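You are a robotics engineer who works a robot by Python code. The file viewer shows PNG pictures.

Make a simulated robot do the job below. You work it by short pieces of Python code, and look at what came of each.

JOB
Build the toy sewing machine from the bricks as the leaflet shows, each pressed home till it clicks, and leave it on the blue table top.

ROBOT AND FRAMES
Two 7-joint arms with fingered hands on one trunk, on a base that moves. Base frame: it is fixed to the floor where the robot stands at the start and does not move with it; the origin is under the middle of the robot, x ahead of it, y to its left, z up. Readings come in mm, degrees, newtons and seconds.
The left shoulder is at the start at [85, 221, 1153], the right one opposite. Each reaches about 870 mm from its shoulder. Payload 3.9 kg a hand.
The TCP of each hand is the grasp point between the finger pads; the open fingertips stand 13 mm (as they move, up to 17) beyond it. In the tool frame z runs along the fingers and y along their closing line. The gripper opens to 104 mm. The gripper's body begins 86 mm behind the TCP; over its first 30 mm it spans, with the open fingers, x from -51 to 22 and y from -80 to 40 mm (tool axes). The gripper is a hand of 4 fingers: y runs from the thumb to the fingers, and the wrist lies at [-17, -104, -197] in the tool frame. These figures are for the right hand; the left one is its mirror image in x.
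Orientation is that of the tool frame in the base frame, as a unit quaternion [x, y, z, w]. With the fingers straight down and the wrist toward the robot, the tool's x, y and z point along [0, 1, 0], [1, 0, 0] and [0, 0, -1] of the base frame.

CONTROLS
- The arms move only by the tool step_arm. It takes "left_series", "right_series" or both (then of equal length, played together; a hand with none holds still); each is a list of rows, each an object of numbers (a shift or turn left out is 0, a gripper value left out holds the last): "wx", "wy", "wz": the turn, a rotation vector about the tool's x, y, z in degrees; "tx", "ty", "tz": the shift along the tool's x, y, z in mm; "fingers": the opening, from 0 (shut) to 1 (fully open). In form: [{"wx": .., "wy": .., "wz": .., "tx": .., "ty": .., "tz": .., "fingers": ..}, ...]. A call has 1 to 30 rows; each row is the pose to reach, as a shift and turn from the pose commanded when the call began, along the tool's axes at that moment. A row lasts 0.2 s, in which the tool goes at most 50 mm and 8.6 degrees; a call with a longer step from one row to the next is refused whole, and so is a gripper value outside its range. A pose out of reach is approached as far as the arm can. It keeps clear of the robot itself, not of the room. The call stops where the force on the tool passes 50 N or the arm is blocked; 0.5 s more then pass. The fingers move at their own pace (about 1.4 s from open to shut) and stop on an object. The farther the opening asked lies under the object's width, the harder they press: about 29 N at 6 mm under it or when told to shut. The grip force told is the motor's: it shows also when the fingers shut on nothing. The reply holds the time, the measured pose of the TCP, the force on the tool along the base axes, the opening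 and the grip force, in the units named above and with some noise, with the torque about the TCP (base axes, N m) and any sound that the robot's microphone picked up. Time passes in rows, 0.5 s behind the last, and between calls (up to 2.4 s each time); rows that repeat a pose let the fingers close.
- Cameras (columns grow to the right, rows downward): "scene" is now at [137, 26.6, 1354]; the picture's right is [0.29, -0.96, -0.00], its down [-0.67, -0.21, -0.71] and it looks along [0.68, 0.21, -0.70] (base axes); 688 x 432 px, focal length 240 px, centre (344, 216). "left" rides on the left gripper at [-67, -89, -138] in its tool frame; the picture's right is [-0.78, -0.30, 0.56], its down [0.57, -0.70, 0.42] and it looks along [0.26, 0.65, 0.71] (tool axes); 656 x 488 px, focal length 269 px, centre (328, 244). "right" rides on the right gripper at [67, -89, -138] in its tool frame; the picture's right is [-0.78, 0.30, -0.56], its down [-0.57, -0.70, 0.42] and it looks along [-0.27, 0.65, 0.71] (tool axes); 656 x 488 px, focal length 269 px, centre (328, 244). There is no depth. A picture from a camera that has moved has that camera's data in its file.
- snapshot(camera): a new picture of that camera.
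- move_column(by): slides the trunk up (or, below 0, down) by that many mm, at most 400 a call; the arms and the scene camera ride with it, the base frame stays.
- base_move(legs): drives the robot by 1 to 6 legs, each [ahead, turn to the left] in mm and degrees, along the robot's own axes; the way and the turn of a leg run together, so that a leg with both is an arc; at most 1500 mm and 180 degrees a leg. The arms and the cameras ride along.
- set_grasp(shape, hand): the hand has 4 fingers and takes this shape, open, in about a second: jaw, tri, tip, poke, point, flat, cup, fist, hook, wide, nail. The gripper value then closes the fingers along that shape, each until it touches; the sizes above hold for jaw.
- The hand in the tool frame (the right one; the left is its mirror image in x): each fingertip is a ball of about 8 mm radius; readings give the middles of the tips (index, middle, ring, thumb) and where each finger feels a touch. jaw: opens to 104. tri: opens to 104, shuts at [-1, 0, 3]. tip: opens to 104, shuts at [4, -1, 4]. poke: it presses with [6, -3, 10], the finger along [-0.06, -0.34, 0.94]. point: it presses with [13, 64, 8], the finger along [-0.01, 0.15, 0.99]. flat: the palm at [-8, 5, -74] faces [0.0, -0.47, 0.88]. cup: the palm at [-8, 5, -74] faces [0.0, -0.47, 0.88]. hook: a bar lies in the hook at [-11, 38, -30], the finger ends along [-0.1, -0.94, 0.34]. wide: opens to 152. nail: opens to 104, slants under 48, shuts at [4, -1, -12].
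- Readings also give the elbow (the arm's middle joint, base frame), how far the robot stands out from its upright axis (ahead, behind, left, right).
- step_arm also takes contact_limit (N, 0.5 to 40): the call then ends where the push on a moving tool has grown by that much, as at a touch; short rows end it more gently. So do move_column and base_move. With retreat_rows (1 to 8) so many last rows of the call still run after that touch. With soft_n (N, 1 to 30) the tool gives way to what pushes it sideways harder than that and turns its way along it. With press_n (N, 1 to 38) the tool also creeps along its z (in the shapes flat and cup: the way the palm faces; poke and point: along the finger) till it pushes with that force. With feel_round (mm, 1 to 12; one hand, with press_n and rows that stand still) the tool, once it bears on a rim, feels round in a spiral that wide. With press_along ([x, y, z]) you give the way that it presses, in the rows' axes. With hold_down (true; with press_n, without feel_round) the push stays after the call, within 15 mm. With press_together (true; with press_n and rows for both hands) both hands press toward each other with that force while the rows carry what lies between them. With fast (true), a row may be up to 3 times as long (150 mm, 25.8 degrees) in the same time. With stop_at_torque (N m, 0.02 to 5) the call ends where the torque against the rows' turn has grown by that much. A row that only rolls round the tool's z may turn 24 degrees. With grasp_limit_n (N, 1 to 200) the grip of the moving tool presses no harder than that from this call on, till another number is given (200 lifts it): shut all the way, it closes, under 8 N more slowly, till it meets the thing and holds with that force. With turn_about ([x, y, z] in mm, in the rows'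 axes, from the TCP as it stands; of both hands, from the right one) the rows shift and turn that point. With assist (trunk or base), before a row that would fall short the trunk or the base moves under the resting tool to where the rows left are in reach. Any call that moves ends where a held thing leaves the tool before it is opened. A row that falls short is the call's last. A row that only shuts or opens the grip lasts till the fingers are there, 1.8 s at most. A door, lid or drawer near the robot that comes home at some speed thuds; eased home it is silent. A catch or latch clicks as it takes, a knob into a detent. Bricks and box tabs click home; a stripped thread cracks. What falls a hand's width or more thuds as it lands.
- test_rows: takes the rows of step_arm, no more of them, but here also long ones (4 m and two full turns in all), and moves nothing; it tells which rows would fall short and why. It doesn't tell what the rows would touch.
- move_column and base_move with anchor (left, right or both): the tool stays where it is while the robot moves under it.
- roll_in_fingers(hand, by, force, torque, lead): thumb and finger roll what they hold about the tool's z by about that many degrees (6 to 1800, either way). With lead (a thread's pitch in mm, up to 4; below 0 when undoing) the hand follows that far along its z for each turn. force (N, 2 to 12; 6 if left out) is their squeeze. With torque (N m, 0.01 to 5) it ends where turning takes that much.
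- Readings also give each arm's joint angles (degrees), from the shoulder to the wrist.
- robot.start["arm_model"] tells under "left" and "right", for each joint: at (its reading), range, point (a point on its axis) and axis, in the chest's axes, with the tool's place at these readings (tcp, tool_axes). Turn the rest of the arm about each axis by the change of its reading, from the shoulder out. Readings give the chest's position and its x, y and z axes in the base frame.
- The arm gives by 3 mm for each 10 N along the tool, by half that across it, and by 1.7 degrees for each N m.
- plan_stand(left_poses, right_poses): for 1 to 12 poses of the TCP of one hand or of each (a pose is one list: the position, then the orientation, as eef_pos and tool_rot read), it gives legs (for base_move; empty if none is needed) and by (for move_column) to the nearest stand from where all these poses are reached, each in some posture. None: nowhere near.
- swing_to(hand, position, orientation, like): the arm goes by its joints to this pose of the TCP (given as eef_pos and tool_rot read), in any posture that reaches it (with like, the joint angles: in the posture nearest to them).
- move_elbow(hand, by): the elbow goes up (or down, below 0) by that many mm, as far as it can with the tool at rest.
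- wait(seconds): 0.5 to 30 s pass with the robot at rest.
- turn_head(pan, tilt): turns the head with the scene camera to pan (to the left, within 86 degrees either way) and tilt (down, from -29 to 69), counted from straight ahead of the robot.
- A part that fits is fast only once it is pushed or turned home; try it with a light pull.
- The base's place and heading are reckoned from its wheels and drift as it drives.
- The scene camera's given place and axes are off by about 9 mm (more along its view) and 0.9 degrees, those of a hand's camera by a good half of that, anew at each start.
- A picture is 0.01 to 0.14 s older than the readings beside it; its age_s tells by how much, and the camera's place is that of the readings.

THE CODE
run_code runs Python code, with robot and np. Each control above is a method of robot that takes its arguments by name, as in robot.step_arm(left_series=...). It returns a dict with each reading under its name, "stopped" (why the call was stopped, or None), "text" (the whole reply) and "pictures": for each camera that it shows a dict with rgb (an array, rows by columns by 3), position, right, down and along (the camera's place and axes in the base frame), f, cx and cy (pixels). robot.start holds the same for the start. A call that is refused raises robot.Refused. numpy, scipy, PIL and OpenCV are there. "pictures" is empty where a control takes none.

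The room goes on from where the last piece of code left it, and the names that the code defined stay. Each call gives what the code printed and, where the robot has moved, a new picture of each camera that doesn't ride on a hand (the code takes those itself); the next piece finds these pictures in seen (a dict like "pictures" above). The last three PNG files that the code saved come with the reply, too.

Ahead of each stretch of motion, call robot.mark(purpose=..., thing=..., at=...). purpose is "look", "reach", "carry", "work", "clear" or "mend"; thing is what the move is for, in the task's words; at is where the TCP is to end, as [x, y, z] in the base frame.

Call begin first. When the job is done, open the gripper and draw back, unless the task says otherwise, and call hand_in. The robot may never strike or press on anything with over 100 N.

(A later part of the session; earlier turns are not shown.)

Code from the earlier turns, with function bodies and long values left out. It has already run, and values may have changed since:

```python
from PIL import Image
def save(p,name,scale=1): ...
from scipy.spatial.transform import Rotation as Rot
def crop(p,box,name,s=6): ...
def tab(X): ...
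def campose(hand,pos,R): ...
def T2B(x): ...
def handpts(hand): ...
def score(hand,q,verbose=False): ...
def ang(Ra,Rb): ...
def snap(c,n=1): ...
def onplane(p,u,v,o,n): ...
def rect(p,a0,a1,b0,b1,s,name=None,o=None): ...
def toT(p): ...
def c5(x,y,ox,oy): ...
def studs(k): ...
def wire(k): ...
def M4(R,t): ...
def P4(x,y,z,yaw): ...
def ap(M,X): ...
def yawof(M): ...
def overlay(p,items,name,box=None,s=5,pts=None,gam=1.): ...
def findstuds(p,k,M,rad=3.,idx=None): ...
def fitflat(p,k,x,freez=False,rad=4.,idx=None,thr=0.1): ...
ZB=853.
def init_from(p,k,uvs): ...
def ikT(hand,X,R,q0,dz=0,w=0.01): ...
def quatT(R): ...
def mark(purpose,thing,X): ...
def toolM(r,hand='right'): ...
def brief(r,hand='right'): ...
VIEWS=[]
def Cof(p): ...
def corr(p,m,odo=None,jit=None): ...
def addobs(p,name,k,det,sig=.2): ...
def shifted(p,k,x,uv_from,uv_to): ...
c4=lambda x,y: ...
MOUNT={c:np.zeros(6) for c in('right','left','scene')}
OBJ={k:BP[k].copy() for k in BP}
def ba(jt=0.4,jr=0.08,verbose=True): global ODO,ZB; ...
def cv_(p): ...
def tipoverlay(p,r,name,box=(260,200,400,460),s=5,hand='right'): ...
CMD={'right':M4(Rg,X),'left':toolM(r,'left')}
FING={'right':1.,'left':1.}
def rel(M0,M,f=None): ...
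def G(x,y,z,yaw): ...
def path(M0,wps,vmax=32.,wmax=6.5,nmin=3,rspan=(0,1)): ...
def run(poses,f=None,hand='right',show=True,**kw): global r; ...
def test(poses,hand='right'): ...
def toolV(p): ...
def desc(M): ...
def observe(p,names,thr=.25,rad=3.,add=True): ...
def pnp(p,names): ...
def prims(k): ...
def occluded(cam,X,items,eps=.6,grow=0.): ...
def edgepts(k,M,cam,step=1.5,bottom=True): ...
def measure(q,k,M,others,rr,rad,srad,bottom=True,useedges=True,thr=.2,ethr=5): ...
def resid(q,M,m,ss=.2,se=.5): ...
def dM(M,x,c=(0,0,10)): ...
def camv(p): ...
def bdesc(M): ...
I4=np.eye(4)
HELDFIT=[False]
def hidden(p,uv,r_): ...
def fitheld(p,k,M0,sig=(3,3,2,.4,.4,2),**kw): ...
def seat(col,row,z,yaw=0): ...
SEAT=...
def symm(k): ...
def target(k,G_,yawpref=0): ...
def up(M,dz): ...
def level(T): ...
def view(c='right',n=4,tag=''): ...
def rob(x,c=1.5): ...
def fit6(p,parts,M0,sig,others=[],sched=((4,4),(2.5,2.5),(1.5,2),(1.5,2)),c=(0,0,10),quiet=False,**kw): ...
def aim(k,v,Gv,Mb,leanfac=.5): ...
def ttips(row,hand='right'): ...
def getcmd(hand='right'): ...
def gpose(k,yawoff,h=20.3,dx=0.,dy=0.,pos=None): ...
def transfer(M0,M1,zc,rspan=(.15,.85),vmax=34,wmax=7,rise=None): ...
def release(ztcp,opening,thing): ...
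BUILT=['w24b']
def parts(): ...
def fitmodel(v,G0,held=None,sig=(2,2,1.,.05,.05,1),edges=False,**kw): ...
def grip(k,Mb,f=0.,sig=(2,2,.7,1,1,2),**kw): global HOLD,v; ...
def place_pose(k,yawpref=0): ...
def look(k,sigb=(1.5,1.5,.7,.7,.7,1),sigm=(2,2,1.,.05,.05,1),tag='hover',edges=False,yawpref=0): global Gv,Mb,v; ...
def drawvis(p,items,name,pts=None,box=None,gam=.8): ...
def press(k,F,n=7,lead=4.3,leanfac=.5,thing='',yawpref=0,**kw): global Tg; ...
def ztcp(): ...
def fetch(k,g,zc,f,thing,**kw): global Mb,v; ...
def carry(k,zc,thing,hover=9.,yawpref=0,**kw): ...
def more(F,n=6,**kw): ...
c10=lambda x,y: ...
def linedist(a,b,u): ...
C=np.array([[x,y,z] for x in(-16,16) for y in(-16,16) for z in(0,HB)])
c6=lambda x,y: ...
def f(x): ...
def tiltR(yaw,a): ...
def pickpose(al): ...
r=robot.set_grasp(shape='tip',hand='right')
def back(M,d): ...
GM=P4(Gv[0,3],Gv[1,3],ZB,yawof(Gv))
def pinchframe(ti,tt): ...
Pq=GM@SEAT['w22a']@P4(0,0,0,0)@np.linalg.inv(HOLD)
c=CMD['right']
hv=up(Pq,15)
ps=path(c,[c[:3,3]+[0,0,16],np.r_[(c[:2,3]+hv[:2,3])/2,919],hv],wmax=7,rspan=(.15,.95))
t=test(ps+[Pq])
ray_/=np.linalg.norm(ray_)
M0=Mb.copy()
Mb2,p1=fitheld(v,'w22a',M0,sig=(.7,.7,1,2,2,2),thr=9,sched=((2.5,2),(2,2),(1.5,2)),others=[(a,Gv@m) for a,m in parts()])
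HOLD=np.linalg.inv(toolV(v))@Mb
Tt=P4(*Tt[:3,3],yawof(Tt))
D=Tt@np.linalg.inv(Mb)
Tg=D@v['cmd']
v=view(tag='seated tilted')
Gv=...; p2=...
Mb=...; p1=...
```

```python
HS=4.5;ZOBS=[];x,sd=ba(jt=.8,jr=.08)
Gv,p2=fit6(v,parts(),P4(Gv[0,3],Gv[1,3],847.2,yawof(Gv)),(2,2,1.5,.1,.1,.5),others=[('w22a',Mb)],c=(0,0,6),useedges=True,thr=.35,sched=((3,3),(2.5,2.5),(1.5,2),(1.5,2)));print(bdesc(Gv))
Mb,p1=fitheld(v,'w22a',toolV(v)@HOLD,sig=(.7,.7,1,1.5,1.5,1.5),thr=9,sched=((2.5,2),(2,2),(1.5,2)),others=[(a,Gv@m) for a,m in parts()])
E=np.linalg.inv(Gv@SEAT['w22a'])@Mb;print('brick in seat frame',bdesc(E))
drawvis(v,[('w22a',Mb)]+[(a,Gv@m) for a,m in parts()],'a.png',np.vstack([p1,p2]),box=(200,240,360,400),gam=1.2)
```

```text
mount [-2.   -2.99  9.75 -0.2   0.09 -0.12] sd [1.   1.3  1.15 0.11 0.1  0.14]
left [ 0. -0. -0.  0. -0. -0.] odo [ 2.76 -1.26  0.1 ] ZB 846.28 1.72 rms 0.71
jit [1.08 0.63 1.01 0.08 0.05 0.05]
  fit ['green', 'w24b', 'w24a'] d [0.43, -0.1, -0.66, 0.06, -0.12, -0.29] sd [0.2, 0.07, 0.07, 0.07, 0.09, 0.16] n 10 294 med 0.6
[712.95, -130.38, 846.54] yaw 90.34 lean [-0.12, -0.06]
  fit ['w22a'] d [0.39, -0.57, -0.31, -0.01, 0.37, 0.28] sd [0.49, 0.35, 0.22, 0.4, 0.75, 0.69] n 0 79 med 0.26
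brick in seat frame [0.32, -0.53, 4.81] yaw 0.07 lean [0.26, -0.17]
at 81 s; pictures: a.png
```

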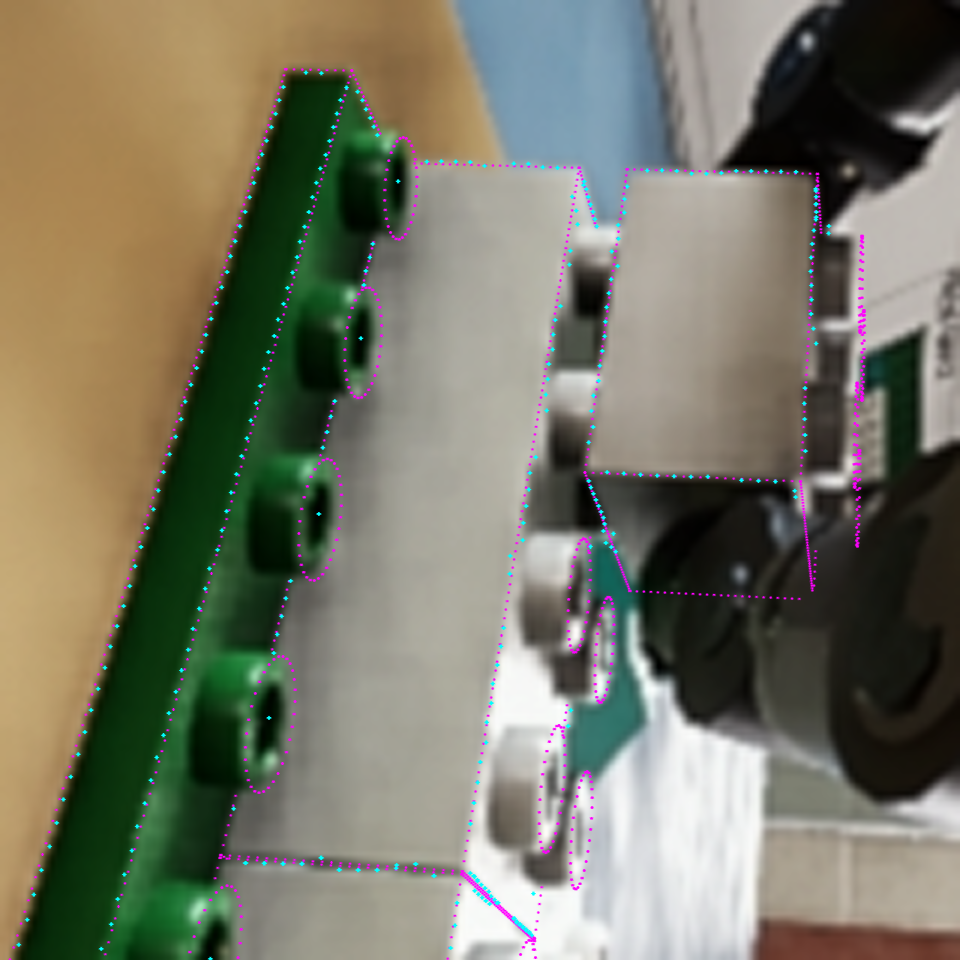

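```python
HS=4.0;ZOBS=[(847.5,1.)];x,sd=ba(jt=.8,jr=.08,verbose=False);print(ZB,MOUNT['right'])
c=CMD['right'].copy();c[:3,3]-=Gv[:3,:3]@np.r_[E[:2,3],0]
dn=(c[:3,:3].T@[0,0,-1.]).round(4).tolist()
run([c]*6,press_n=13,press_along=dn)
CMD['right']=getcmd();print(desc(CMD['right']))
v=view(tag='seated tilted2');print(desc(toolV(v)))
crop(v,(250,250,360,360),'a.png',9)
```

```text
847.3199131325525 [-1.7 -3.3  9.4 -0.2  0.1 -0.1]
t 82.5 stop None | tcp [712.3 -82.5 895.7] yaw 84.78 z [45.5  3.9] F [ 1.3 -0.4 13. ] M [-0.03, -0.0, 0.0] open 24.9 gf 17.8 q [ 15.  48. -40. 124.  21. -30. -28.]
   tips [[8.4, 18.9, 4.1], [-11.3, -2.2, -58.0], [-30.3, -5.1, -64.4], [-1.0, -20.9, 3.0]]
   > right_touch: [[7.4, 15.1, 4.1], -, -, [-0.3, -16.1, 2.3]]
   > right joints allow a turn about the tool's z of: [50.0, -260.0]
[712.64, -84.26, 886.77] yaw 84.67 tilt [45.16, 3.93]
[712.07, -82.62, 894.62] yaw 84.90 tilt [45.62, 4.12]
at 83 s; pictures: scene, a.png
```

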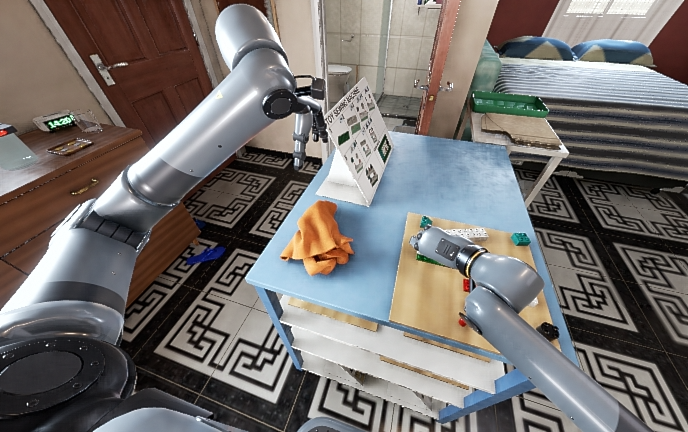

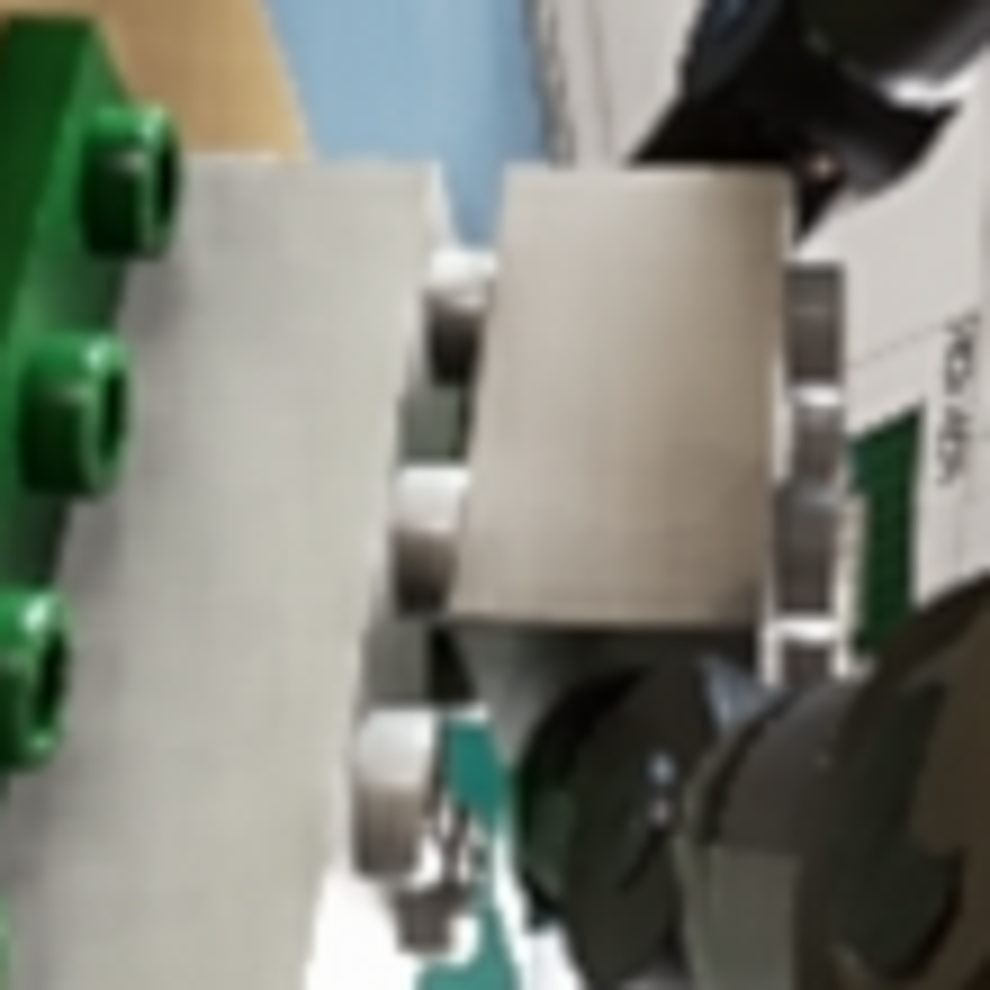

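```python
c=CMD['right'].copy()
run([c]*3,press_n=14,press_along=dn,feel_round=3)
CMD['right']=getcmd();print(desc(CMD['right']))
v=view(tag='seated tilted3');print(desc(toolV(v)))
crop(v,(250,250,360,360),'a.png',9)
```

```text
t 98.9 stop None | tcp [711.5 -88.1 894.6] yaw 84.9 z [45.4  4.5] F [ 0.3 -1.1 12.8] M [-0.07, -0.03, -0.05] open 24.9 gf 18.1 q [ 14.  49. -40. 124.  21. -29. -27.]
   tips [[8.4, 18.9, 4.1], [-11.3, -2.2, -58.0], [-30.3, -5.1, -64.4], [-1.0, -21.5, 2.7]]
   > right_touch: [[7.0, 13.5, 4.3], -, -, [0.3, -16.8, 3.0]]
   > right joints allow a turn about the tool's z of: [50.0, -260.0]
   > the right tool went since the first touch: [0.5, -4.5, -0.1]
[712.23, -88.65, 888.6] yaw 84.51 tilt [45.07, 4.14]
[711.66, -86.82, 893.61] yaw 84.84 tilt [45.5, 4.39]
at 99 s; pictures: scene, a.png
```

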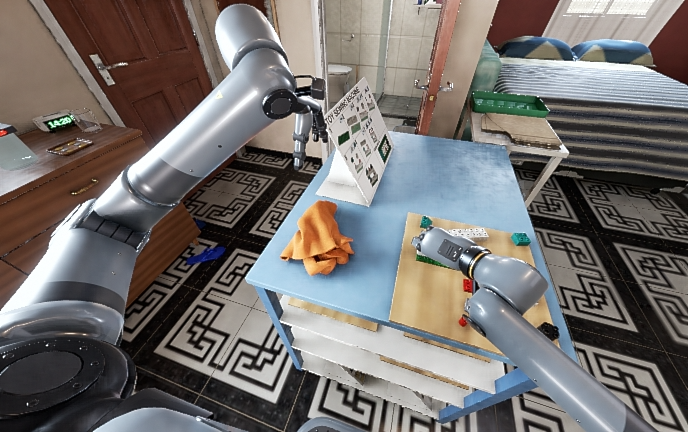

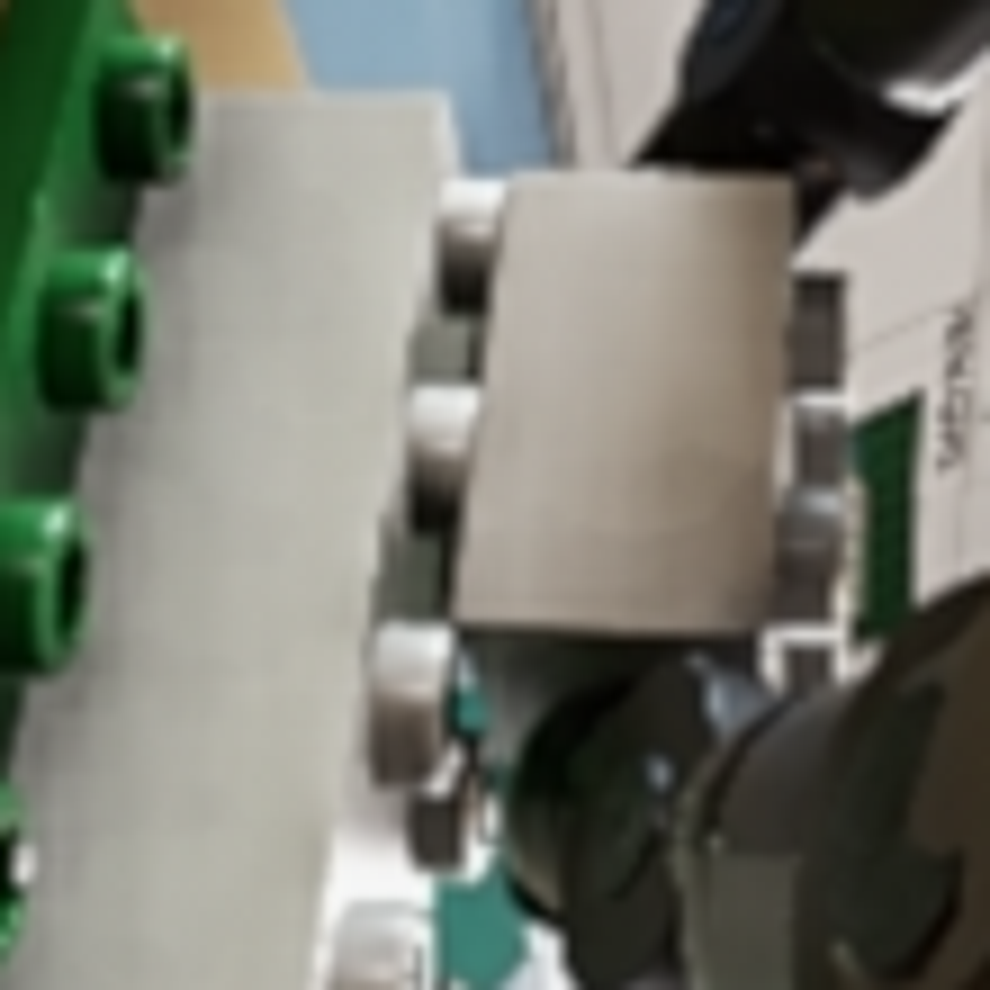

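```python
Gv,p2=fit6(v,parts(),P4(Gv[0,3],Gv[1,3],ZB,yawof(Gv)),(2,2,1.5,.1,.1,.5),others=[('w22a',toolV(v)@HOLD)],c=(0,0,6),useedges=True,thr=.35,sched=((4,3),(2.5,2.5),(1.5,2),(1.5,2)));print(bdesc(Gv))
Mb,p1=fitheld(v,'w22a',toolV(v)@HOLD,sig=(3,3,1,4,4,4),thr=9,sched=((2.5,2),(2,2),(1.5,2)),others=[(a,Gv@m) for a,m in parts()])
E=np.linalg.inv(Gv@SEAT['w22a'])@Mb;print('brick in seat frame',bdesc(E))
drawvis(v,[('w22a',Mb)]+[(a,Gv@m) for a,m in parts()],'a.png',np.vstack([p1,p2]),box=(230,240,360,370),gam=1.2)
def gapfit(w,k,G0,built,yp=0):
    pr=[('green',I4)]+[(a,SEAT[a]) for a in built]
    Gw,_=fit6(w,pr,G0,(3,3,.7,.05,.05,1.5),others=[(k,G0@SEAT[k])],c=(0,0,6),useedges=False,quiet=True)
    HELDFIT[0]=True
    Mw,_=fit6(w,[(k,I4)],up(Gw@SEAT[k],1),(.05,.05,3,.05,.05,.05),others=[(a,Gw@m) for a,m in pr],quiet=True,useedges=False);HELDFIT[0]=False
    return (np.linalg.inv(Gw@SEAT[k])@Mw)[2,3]
for w in VIEWS:
    t=w['tag']
    if t in('pressed w24b','pressed2 w24b','regrip','regrip2','before pull','regripped','press3'): print(t,round(gapfit(w,'w24b',P4(713,-130,ZB,89.5),[]),2))
    if t=='pressed w24a': print(t,round(gapfit(w,'w24a',P4(712.5,-131.5,ZB,90),['w24b']),2))
w=[x for x in VIEWS if x['tag']=='pressed w22a'][0];print('w22a',gapfit(w,'w22a',P4(712.5,-131,ZB,90.3),['w24b','w24a']))
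```

```text
fit ['green', 'w24b', 'w24a'] d [-3.4, 0.16, -0.27, -0.03, -0.17, -0.62] sd [0.19, 0.08, 0.06, 0.06, 0.08, 0.16] n 9 294 med 0.58
[709.56, -130.22, 847.05] yaw 89.73 lean [-0.17, 0.03]
  fit ['w22a'] d [-0.38, -1.09, 0.47, 0.46, 3.65, -0.18] sd [0.87, 0.65, 0.28, 0.42, 0.92, 1.01] n 0 77 med 0.35
brick in seat frame [-5.19, -0.78, 3.84] yaw 0.43 lean [-0.93, -3.03]
pressed w24b -0.2
pressed2 w24b -0.16
regrip -0.15
regrip2 -0.07
before pull 0.02
regripped 1.0
press3 -0.2
pressed w24a 0.17
w22a 1.0440022698220446
at 99 s; pictures: a.png
```

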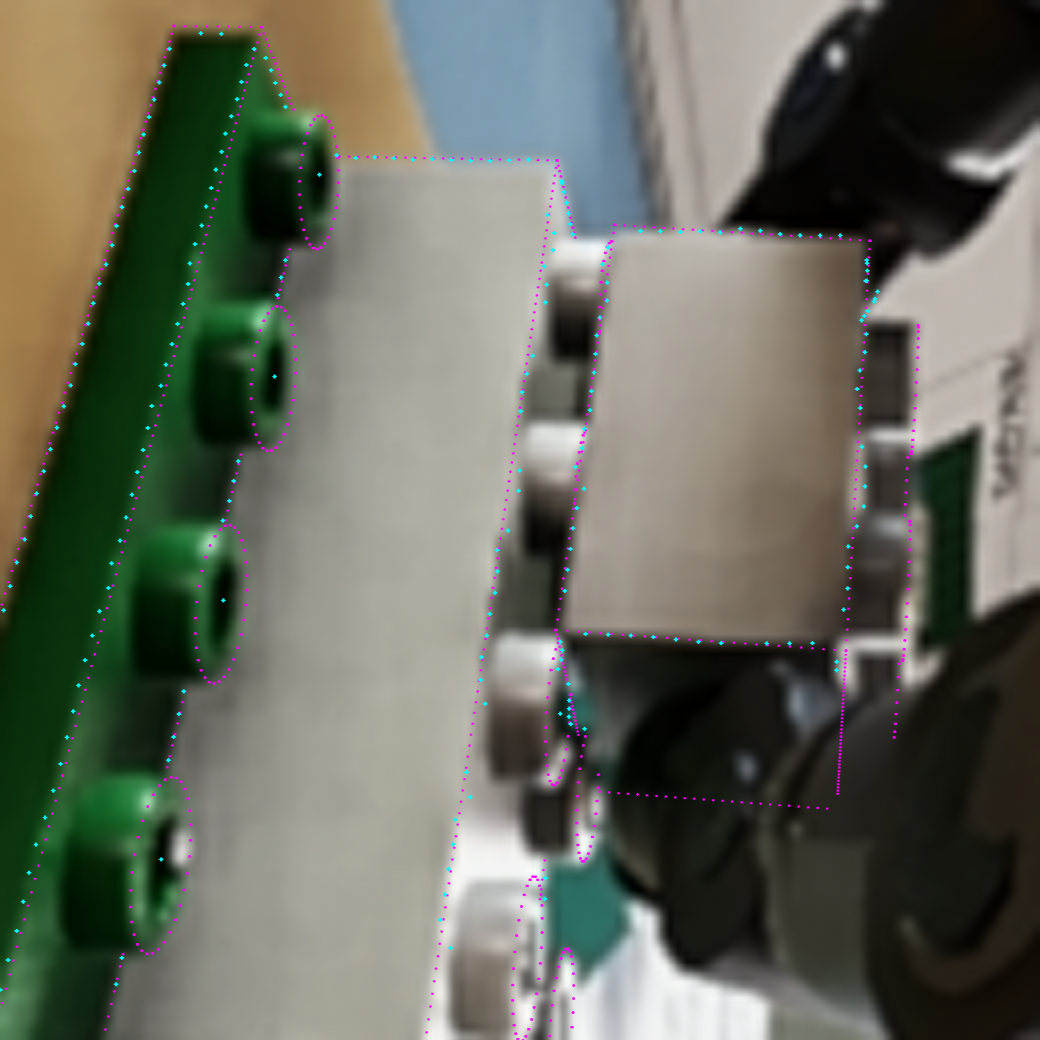

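```python
c=CMD['right'].copy();sh=-Gv[:3,:3]@np.r_[E[0,3],E[1,3]-0.6,0]
Tz=895.0
a=c.copy();a[2,3]=Tz+1.5;b=a.copy();b[:3,3]+=sh
mark('mend','white 2x2 brick',b[:3,3])
run([a,b,b,up(b,-2),up(b,-4),up(b,-6),up(b,-6)])
v=view(tag='seated tilted4');print(desc(toolV(v)))
crop(v,(250,250,360,360),'a.png',9)
```

```text
t 100.4 stop None | tcp [709.9 -83.7 896.5] yaw 84.62 z [45.3  4.3] F [0.  0.1 8. ] M [-0.08, -0.04, -0.01] open 24.9 gf 17.8 q [ 15.  48. -40. 125.  21. -30. -27.]
   tips [[8.4, 18.9, 4.1], [-11.3, -2.2, -58.0], [-30.3, -5.1, -64.4], [0.5, -21.7, 2.3]]
   > right_touch: [[6.5, 14.8, 4.5], -, -, [1.2, -17.2, 2.4]]
   > right joints allow a turn about the tool's z of: [50.0, -260.0]
[710.4, -82.6, 894.81] yaw 84.69 tilt [45.36, 4.27]
at 100 s; pictures: scene, a.png
```

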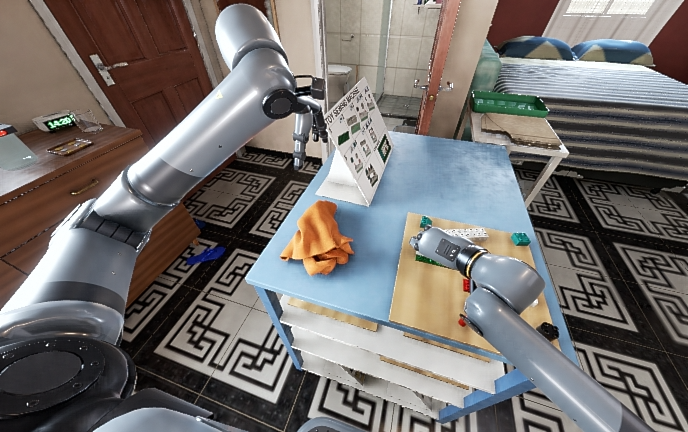

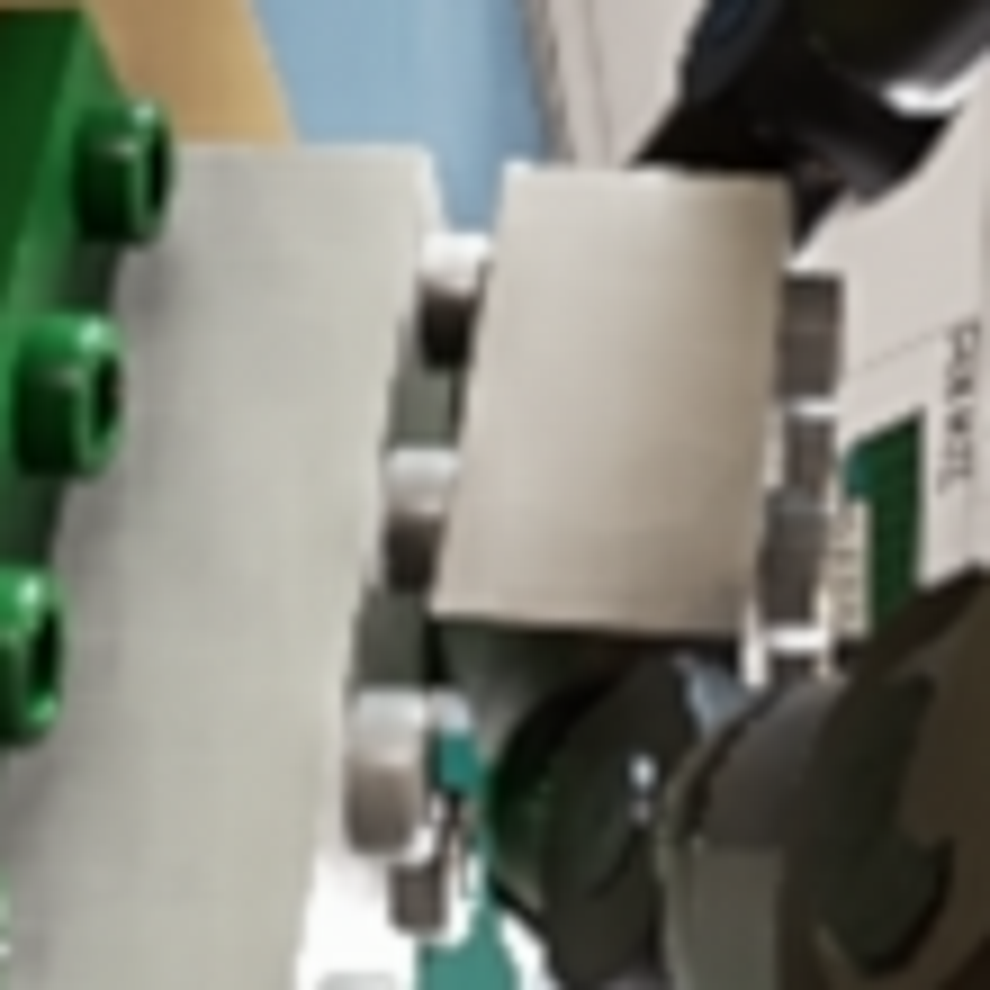

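```python
c=CMD['right'].copy()
run([up(c,4),up(c,4)],[0.,0.46],grasp_limit_n=200)
v=view(tag='released tilted');crop(v,(250,250,360,360),'b.png',7)
GM=P4(Gv[0,3],Gv[1,3],ZB,yawof(Gv));Tb=GM@SEAT['w22a']
hv=G(Tb[0,3],Tb[1,3],Tb[2,3]+62,0)
c=CMD['right'].copy()
ps=path(c,[c[:3,3]+[-8,0,22],np.r_[(c[:2,3]+hv[:2,3])/2-[6,0],hv[2,3]],hv],wmax=7.5,rspan=(.22,1));print(len(ps));t=test(ps)
if 'every row' in t:
    mark('mend','white 2x2 brick',hv[:3,3]);run(ps)
    r=robot.set_grasp(shape='tri',hand='right');brief(r);FING['right']=1.
    v=view(tag='above loose w22a');print(desc(toolV(v)),'|',desc(CMD['right']))
    Gv,p2=fit6(v,parts(),GM,(3,3,1,.05,.05,1.5),others=[('w22a',up(Tb,3))],c=(0,0,6),useedges=False);print(bdesc(Gv))
    Mb,p1=fitheld(v,'w22a',up(Gv@SEAT['w22a'],3.5),sig=(2,2,.7,3,3,4),others=[(a,Gv@m) for a,m in parts()])
    E=np.linalg.inv(Gv@SEAT['w22a'])@Mb;print('brick in seat frame',bdesc(E))
    drawvis(v,[('w22a',Mb)]+[(a,Gv@m) for a,m in parts()],'a.png',np.vstack([p1,p2]),gam=1.3)
```

```text
t 102.2 stop None | tcp [710.3 -83.7 894.5] yaw 84.53 z [45.1  4.2] F [-0.7 -0.2  0.8] M [0.01, -0.0, 0.02] open 48.4 gf 0.1 q [ 15.  49. -40. 125.  21. -31. -27.]
   tips [[9.7, 31.3, 4.4], [-10.7, -4.2, -45.3], [-29.7, -6.6, -54.4], [1.1, -33.5, 3.2]]
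   > right joints allow a turn about the tool's z of: [50.0, -260.0]
22
every row is in reach
right fingertips at the last pose, as now bent (base frame): [[729.0, 149.0, 931.0], [702.0, 118.0, 981.0], [705.0, 99.0, 989.0], [671.0, 121.0, 932.0]]
t 107.1 stop None | tcp [709.8 -83.2 933.9] yaw -0.01 z [-0.2  0. ] F [ 0.   0.1 -0.4] M [-0.01, -0.05, 0.03] open 48.6 gf 0.1 q [  31.   13.  -30.  113.    4. -102.   41.]
   tips [[9.7, 31.3, 4.4], [-10.7, -4.2, -45.3], [-29.7, -6.6, -54.4], [1.1, -33.5, 3.2]]
   > right joints allow a turn about the tool's z of: [30.0, -230.0]
t 108.0 stop None | tcp [709.8 -82.9 933.9] yaw -0.01 z [0. 0.] F [ 0.2 -0.8 -0.7] M [0.01, -0.0, -0.02] open 101.1 gf 0.0 q [  31.   13.  -30.  113.    4. -102.   41.]
   tips [[12.1, 55.7, 4.1], [-11.4, 56.3, 3.8], [-29.7, -6.6, -54.4], [0.3, -59.7, 1.0]]
[709.25, -81.68, 934.05] yaw -0.04 tilt [-0.05, -0.11] | [709.79, -82.22, 934.92] yaw -0.00 tilt [-0.0, -0.0]
  fit ['green', 'w24b', 'w24a'] d [-0.6, -1.04, 0.91, -0.0, 0.0, 0.14] sd [0.13, 0.23, 0.4, 0.05, 0.05, 0.1] n 5 0 med 0.14
[708.97, -131.26, 848.23] yaw 89.86 lean [0.0, 0.0]
  fit ['w22a'] d [3.02, -0.62, -0.11, 1.85, 1.2, 1.57] sd [0.21, 0.18, 0.41, 0.5, 0.44, 0.3] n 4 139 med 0.43
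brick in seat frame [-0.29, -2.81, 3.4] yaw 1.55 lean [-1.83, -1.23]
at 108 s; pictures: scene, b.png, a.png
```

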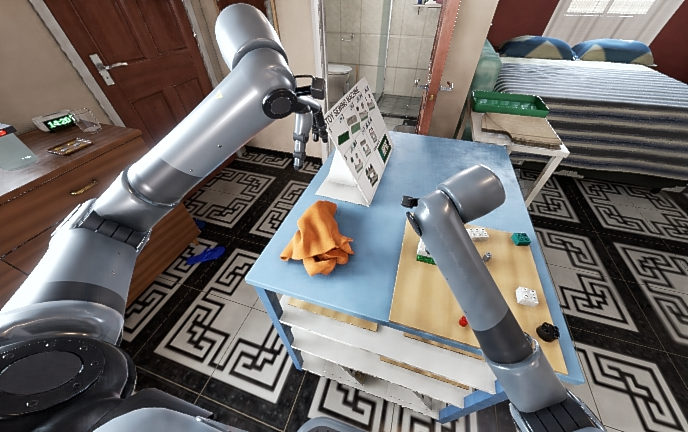

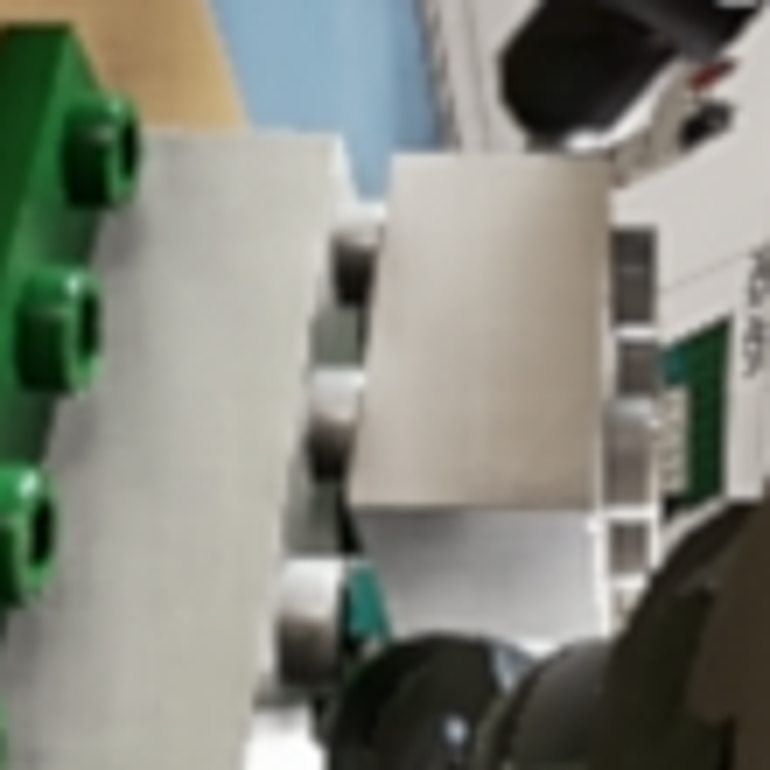

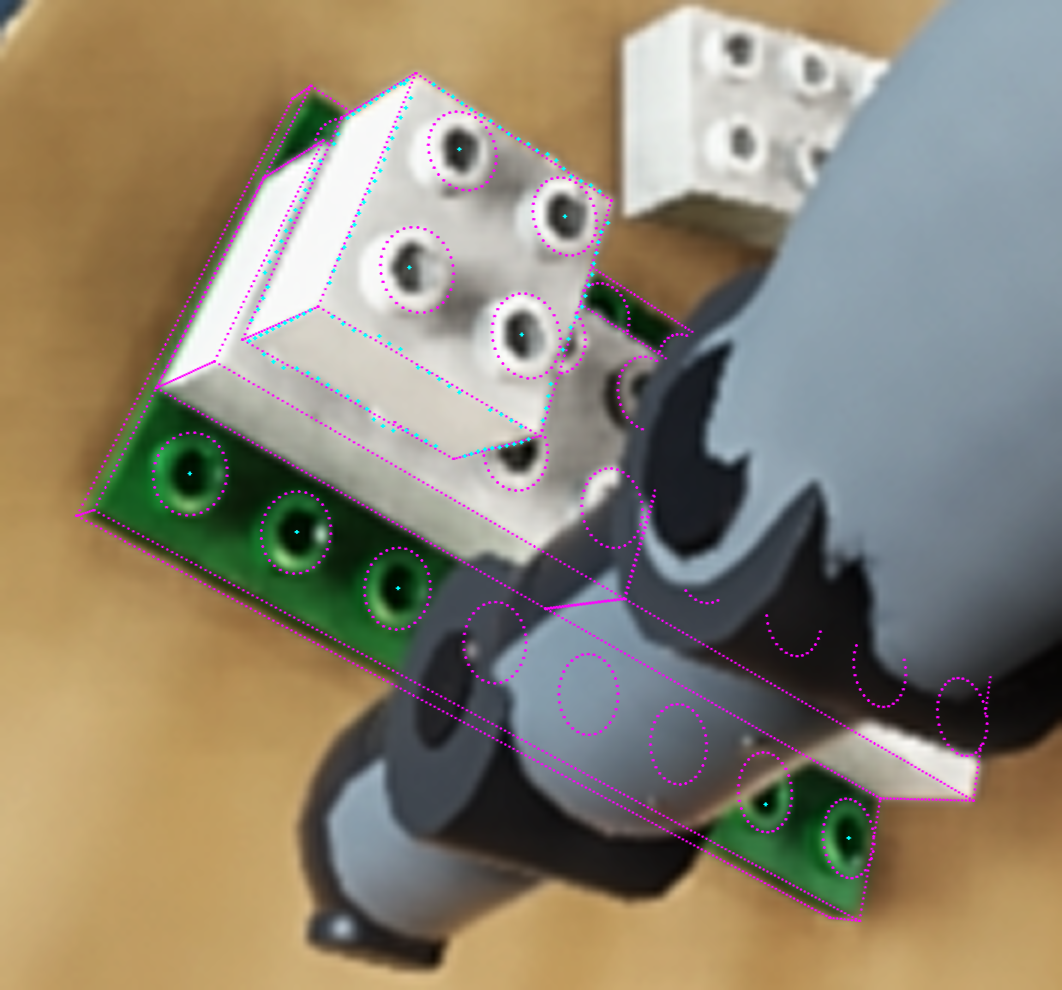

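```python
print(tab(r['right_elbow']))
GM=P4(Gv[0,3],Gv[1,3],ZB,yawof(Gv))
off=CMD['right'][:3,3]-toolV(v)[:3,3];off[2]=0
g=G(Mb[0,3]+off[0]+.5,Mb[1,3]+off[1],ZB+25.6+4+19.5,yawof(Mb)-90)
mark('mend','white 2x2 brick',g[:3,3])
run(path(CMD['right'],[g],vmax=9,nmin=6),0.42)
run([CMD['right']],0.)
v=view(tag='grip w22a again')
M,p1=fitheld(v,'w22a',P4(Mb[0,3],Mb[1,3],ZB+29.6,yawof(Mb)),sig=(2,2,.7,1.5,1.5,2),others=[(a,GM@m) for a,m in parts()]);HOLD=np.linalg.inv(toolV(v))@M;print('in tool',bdesc(HOLD))
look('w22a')
print(tab(r['right_elbow']))
```

```text
[ 395.1 -274.6  918.5]
t 109.7 stop None | tcp [714.1 -83.8 896.4] yaw 1.7 z [-0.2  0. ] F [-0.3  0.4  0.2] M [-0.03, 0.03, -0.03] open 39.1 gf 0.1 q [ 27.  14. -31. 111.   4. -96.  40.]
   tips [[8.6, 26.6, 4.2], [-11.1, 27.3, 3.4], [-29.7, -6.6, -54.4], [0.0, -26.0, 2.8]]
   > right joints allow a turn about the tool's z of: [50.0, -230.0]
t 110.8 stop None | tcp [714.  -83.8 896.6] yaw 1.7 z [-0.2  0. ] F [-0.2  0.4  0.6] M [-0.01, -0.05, 0.01] open 28.5 gf 29.0 q [ 27.  14. -31. 111.   4. -96.  40.]
   tips [[7.7, 21.6, 4.8], [-10.5, 22.0, 3.1], [-29.7, -6.8, -55.7], [-0.6, -20.6, 1.3]]
   > right_touch: [[8.9, 15.7, 4.7], [-11.1, 16.1, 2.8], -, [-0.5, -15.4, 1.9]]
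   > right joints allow a turn about the tool's z of: [50.0, -230.0]
  fit ['w22a'] d [2.5, -1.85, -0.79, 0.33, 1.88, 1.25] sd [0.29, 0.19, 0.42, 0.4, 0.51, 0.3] n 4 87 med 0.3
in tool [-2.2, 1.12, 19.56] yaw -1.23 lean [-0.44, 1.87]
[712.89, -83.16, 895.69] yaw 1.42 tilt [-0.01, -0.09] | [712.94, -84.11, 896.42] yaw 1.41 tilt [-0.0, 0.0]
  fit ['w22a'] d [0.25, -0.16, -0.42, 0.22, 0.04, 0.13] sd [0.31, 0.2, 0.42, 0.36, 0.45, 0.28] n 4 82 med 0.28
  fit ['green', 'w24b', 'w24a'] d [0.52, -0.64, -0.39, 0.01, 0.0, -0.09] sd [0.09, 0.17, 0.22, 0.05, 0.05, 0.06] n 11 0 med 0.36
model [709.49, -131.9, 846.93] yaw 89.77 lean [0.0, -0.01]
brick in seat frame [-1.57, -4.63, 3.19] yaw 3.02 lean [-0.5, -1.93]
[ 375.7 -283.9  905.8]
at 111 s; pictures: scene, a.png
```

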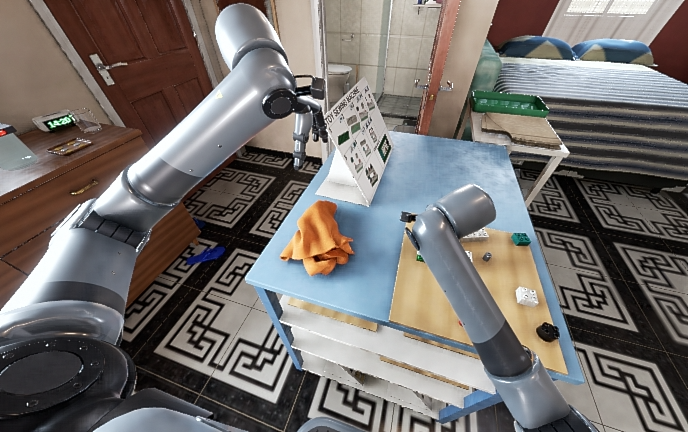

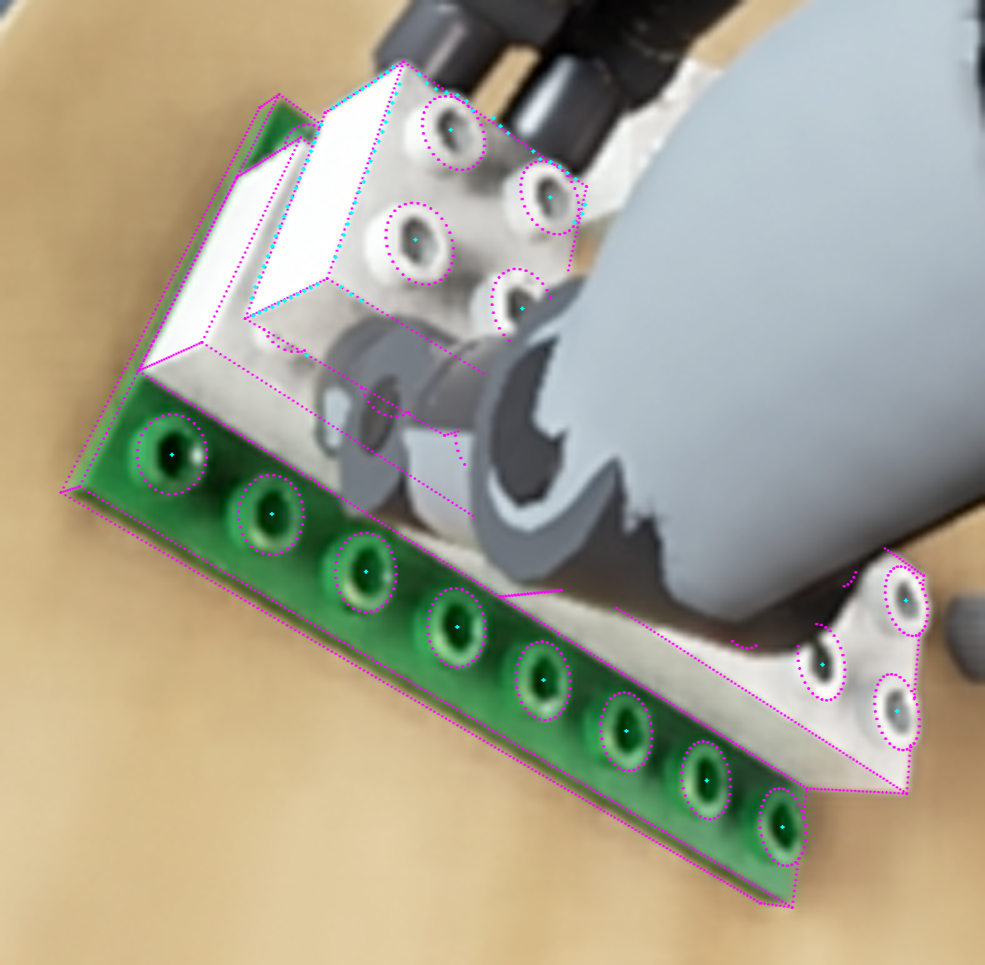

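```python
def aimpose(k,yawpref=0,tilt=-1.0,zrest=None,leanfac=0.):
    Tt=target(k,Gv,yawpref);M=Mb.copy()
    if zrest is not None:
        d=M[:3,3]-cv_(v)['position'];M[:3,3]+=d*(Tt[2,3]+zrest-M[2,3])/d[2]
    rv=Rot.from_matrix((Tt@np.linalg.inv(M))[:3,:3]).as_rotvec();rv[:2]*=leanfac
    # counter the tilt that the arm takes under load
    R=Rot.from_euler('y',-tilt,degrees=True).as_matrix()@Rot.from_rotvec(rv).as_matrix()
    return M4(R,Tt[:3,3]-R@M[:3,3])@v['cmd']
Tg=aimpose('w22a',zrest=3.8);print(desc(Tg))
mark('work','white 2x2 brick',Tg[:3,3])
run([up(CMD['right'],1.5),up(Tg,5.5),up(Tg,4.6)])
ok=more(20,7)
look('w22a',sigb=(2,2,3,2,2,2),tag='pressed')
print('gap',gapfit(v,'w22a',P4(Gv[0,3],Gv[1,3],ZB,yawof(Gv)),BUILT))
im=Image.fromarray((255*(v['rgb']/255.)**2.5).astype(np.uint8)).crop((270,250,370,350));im.resize((im.width*9,im.height*9),Image.BICUBIC).save('b.png')
```

```text
[709.06, -82.74, 892.63] yaw -1.62 tilt [-1.0, 0.0]
t 111.7 stop None | tcp [709.7 -82.8 896.6] yaw -1.66 z [-1.1  0.2] F [ 0.1 -0.1  0.6] M [-0.03, -0.0, 0.0] open 25.6 gf 28.9 q [ 28.  13. -32. 111.   2. -98.  43.]
   tips [[7.7, 21.6, 4.8], [-10.5, 22.0, 3.1], [-30.3, -5.8, -63.7], [-0.1, -19.8, 1.7]]
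   > right_touch: [[9.8, 16.0, 4.1], [-11.2, 17.0, 3.0], -, [-1.1, -15.5, 2.4]]
   > right joints allow a turn about the tool's z of: [40.0, -230.0]
t 113.3 stop None | tcp [709.4 -83.2 890.3] yaw -1.41 z [0.  0.2] F [-0.  -1.8 19.8] M [-0.04, -0.11, 0.04] open 26.0 gf 28.9 q [ 27.  13. -32. 110.   1. -96.  43.]
   tips [[7.7, 21.6, 4.8], [-11.1, 20.8, 3.7], [-29.9, -4.5, -63.5], [-1.4, -21.8, 2.1]]
   > right_touch: [[8.3, 16.5, 3.2], [-11.5, 15.5, 3.0], -, [-1.2, -14.8, 1.2]]
   > right joints allow a turn about the tool's z of: [50.0, -230.0]
   > heard: click
cmd [709.01, -83.03, 878.73] yaw -1.61 tilt [-1.0, -0.0]
[708.04, -82.3, 890.5] yaw -1.57 tilt [0.05, 0.23] | [709.01, -83.03, 878.73] yaw -1.61 tilt [-1.0, -0.0]
  fit ['w22a'] d [1.15, -0.97, -0.32, -0.13, -2.06, 0.73] sd [0.5, 0.39, 0.67, 0.54, 0.65, 0.33] n 4 64 med 0.28
  fit ['green', 'w24b', 'w24a'] d [-0.96, -0.3, 1.29, -0.01, 0.0, -0.29] sd [0.11, 0.22, 0.29, 0.05, 0.05, 0.08] n 10 0 med 0.37
model [708.01, -131.56, 848.61] yaw 89.58 lean [0.0, 0.01]
brick in seat frame [-1.87, -2.28, -3.59] yaw 0.85 lean [-0.58, 0.25]
gap -0.38999535936466145
at 113 s; pictures: scene, a.png, b.png
```

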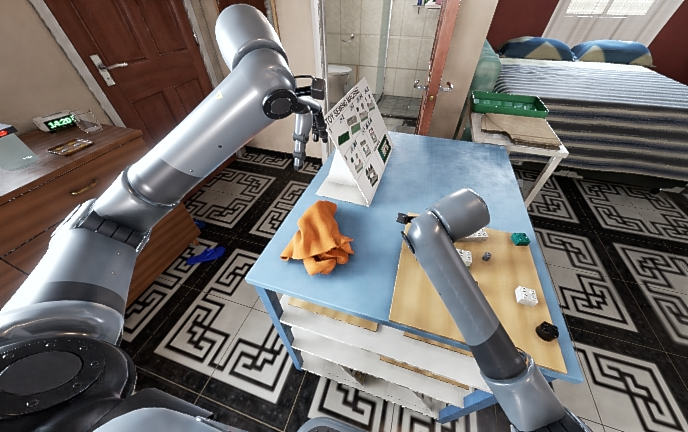

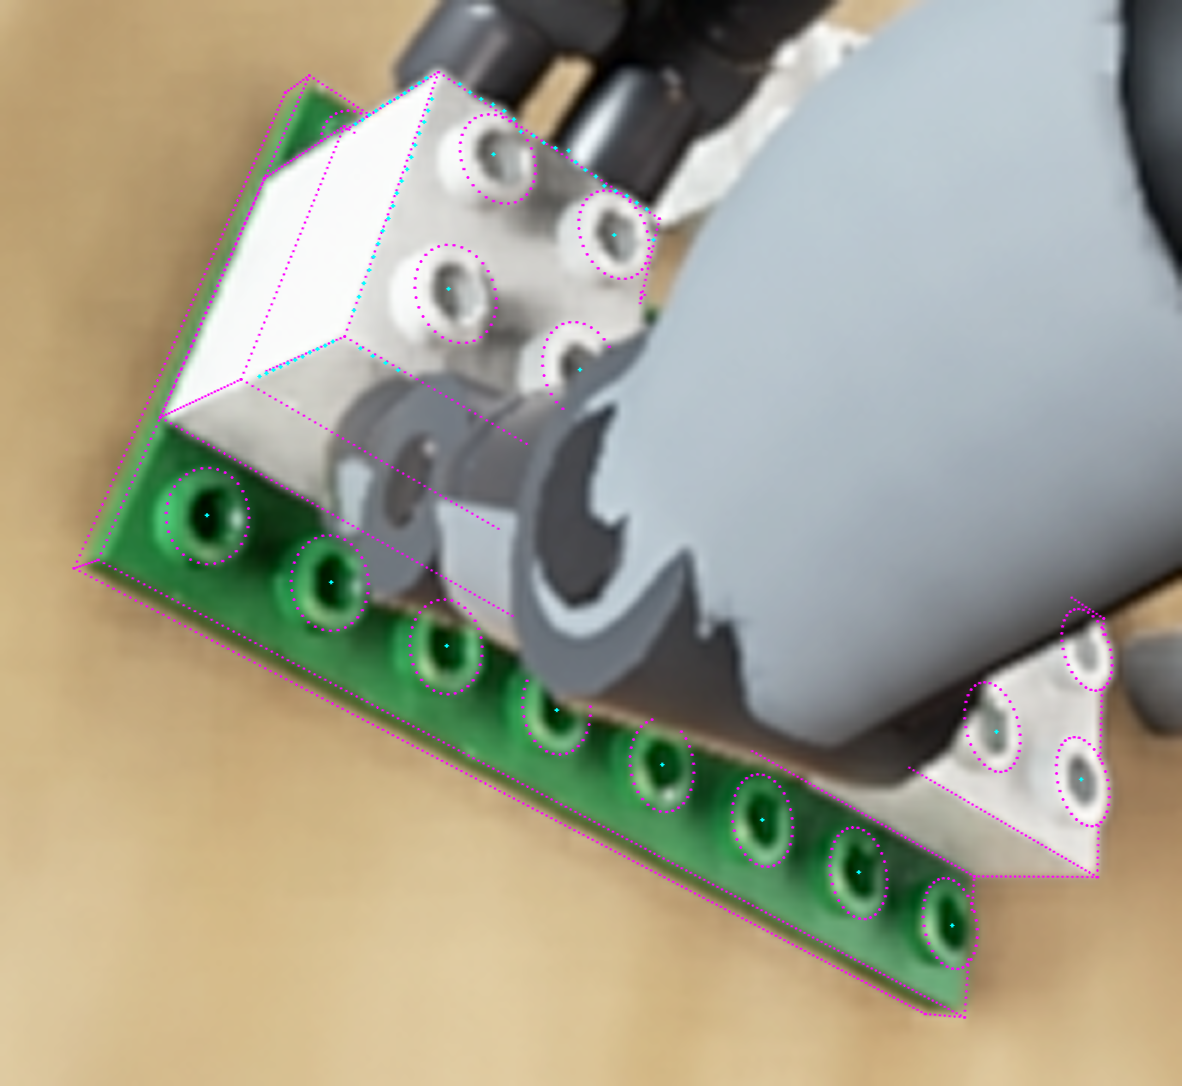

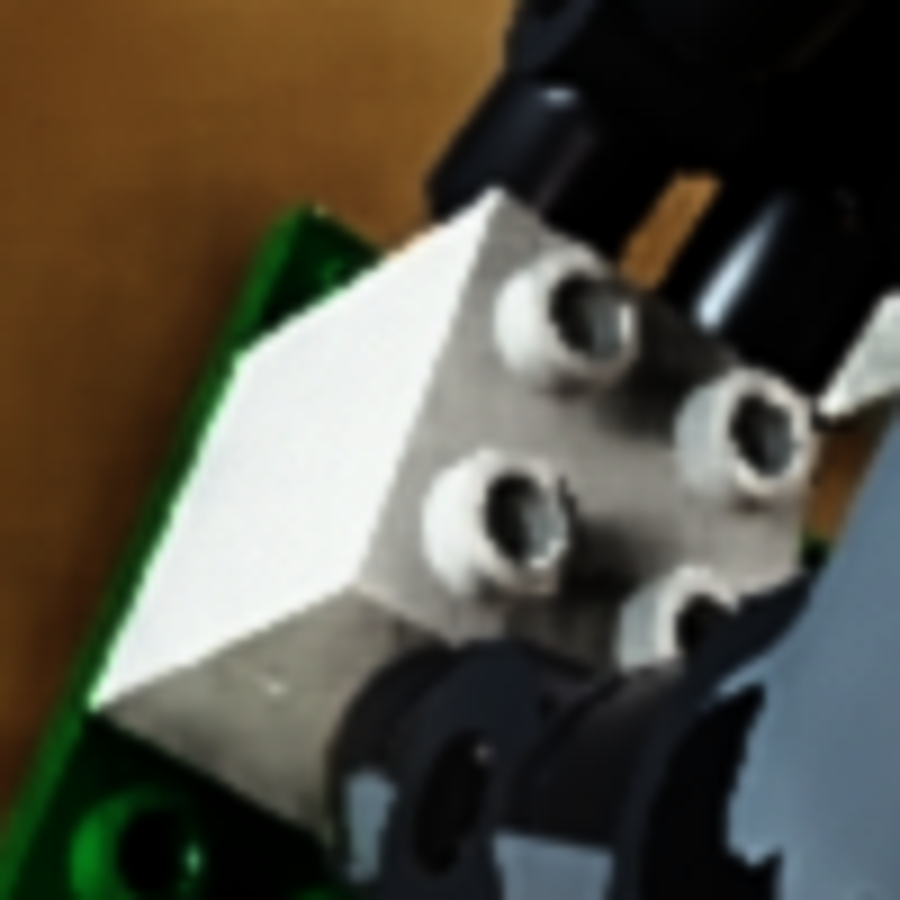

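```python
BUILT.append('w22a');GM=P4(709.2,-131.9,ZB,89.65)
for k in OBJ: OBJ[k][2]=ZB
def tiltx(M,a): return M@M4(Rot.from_euler('x',-a,degrees=True).as_matrix(),[0,0,0])   # +a: z leans toward the fingers' side
release(ztcp(),0.40,'white 2x2 brick')
g=tiltx(gpose('greyp',90,h=16.,dx=.3,dy=.8),1.5);print(desc(g))
fetch('greyp',g,ZB+82,0.40,'grey 2x2 plate')
print(tab(r['right_elbow']))
```

```text
t 115.1 stop None | tcp [708.5 -83.3 892.5] yaw -1.41 z [-1.1  0.1] F [-0.7  0.   0. ] M [-0.01, 0.02, -0.01] open 41.7 gf 0.1 q [ 27.  13. -32. 110.   2. -98.  43.]
   tips [[8.9, 27.2, 4.7], [-11.7, 28.6, 4.3], [-29.8, -7.3, -54.8], [0.4, -30.7, 3.7]]
   > right joints allow a turn about the tool's z of: [40.0, -230.0]
[585.41, -197.88, 863.32] yaw 78.13 tilt [0.31, 1.47]
23 every row is in reach
t 120.2 stop None | tcp [ 584.9 -198.1  861.8] yaw 77.94 z [0.4 1.4] F [ 0.5 -0.8 -0.6] M [0.0, 0.01, -0.01] open 41.7 gf 0.0 q [  6.  35.  -4. 129.  71. -94. -38.]
   tips [[8.9, 27.2, 4.7], [-11.7, 28.6, 4.3], [-29.6, -5.9, -53.7], [0.4, -30.7, 3.7]]
   > right joints allow a turn about the tool's z of: [140.0, -170.0]
[584.45, -196.35, 863.11] yaw 78.03 tilt [0.48, 1.45]
  fit ['greyp'] d [0.24, 1.94, -0.87, -0.04, 0.02, -0.27] sd [0.25, 0.22, 0.43, 0.1, 0.1, 0.31] n 4 85 med 0.4
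[585.78, -196.79, 846.45] yaw -12.14 lean [0.02, 0.04]
in tool [-1.34, -0.6, 16.65] yaw -179.83 lean [-0.18, 1.56]
[ 271.6 -404.7  912.1]
at 120 s; pictures: scene, a.png
```

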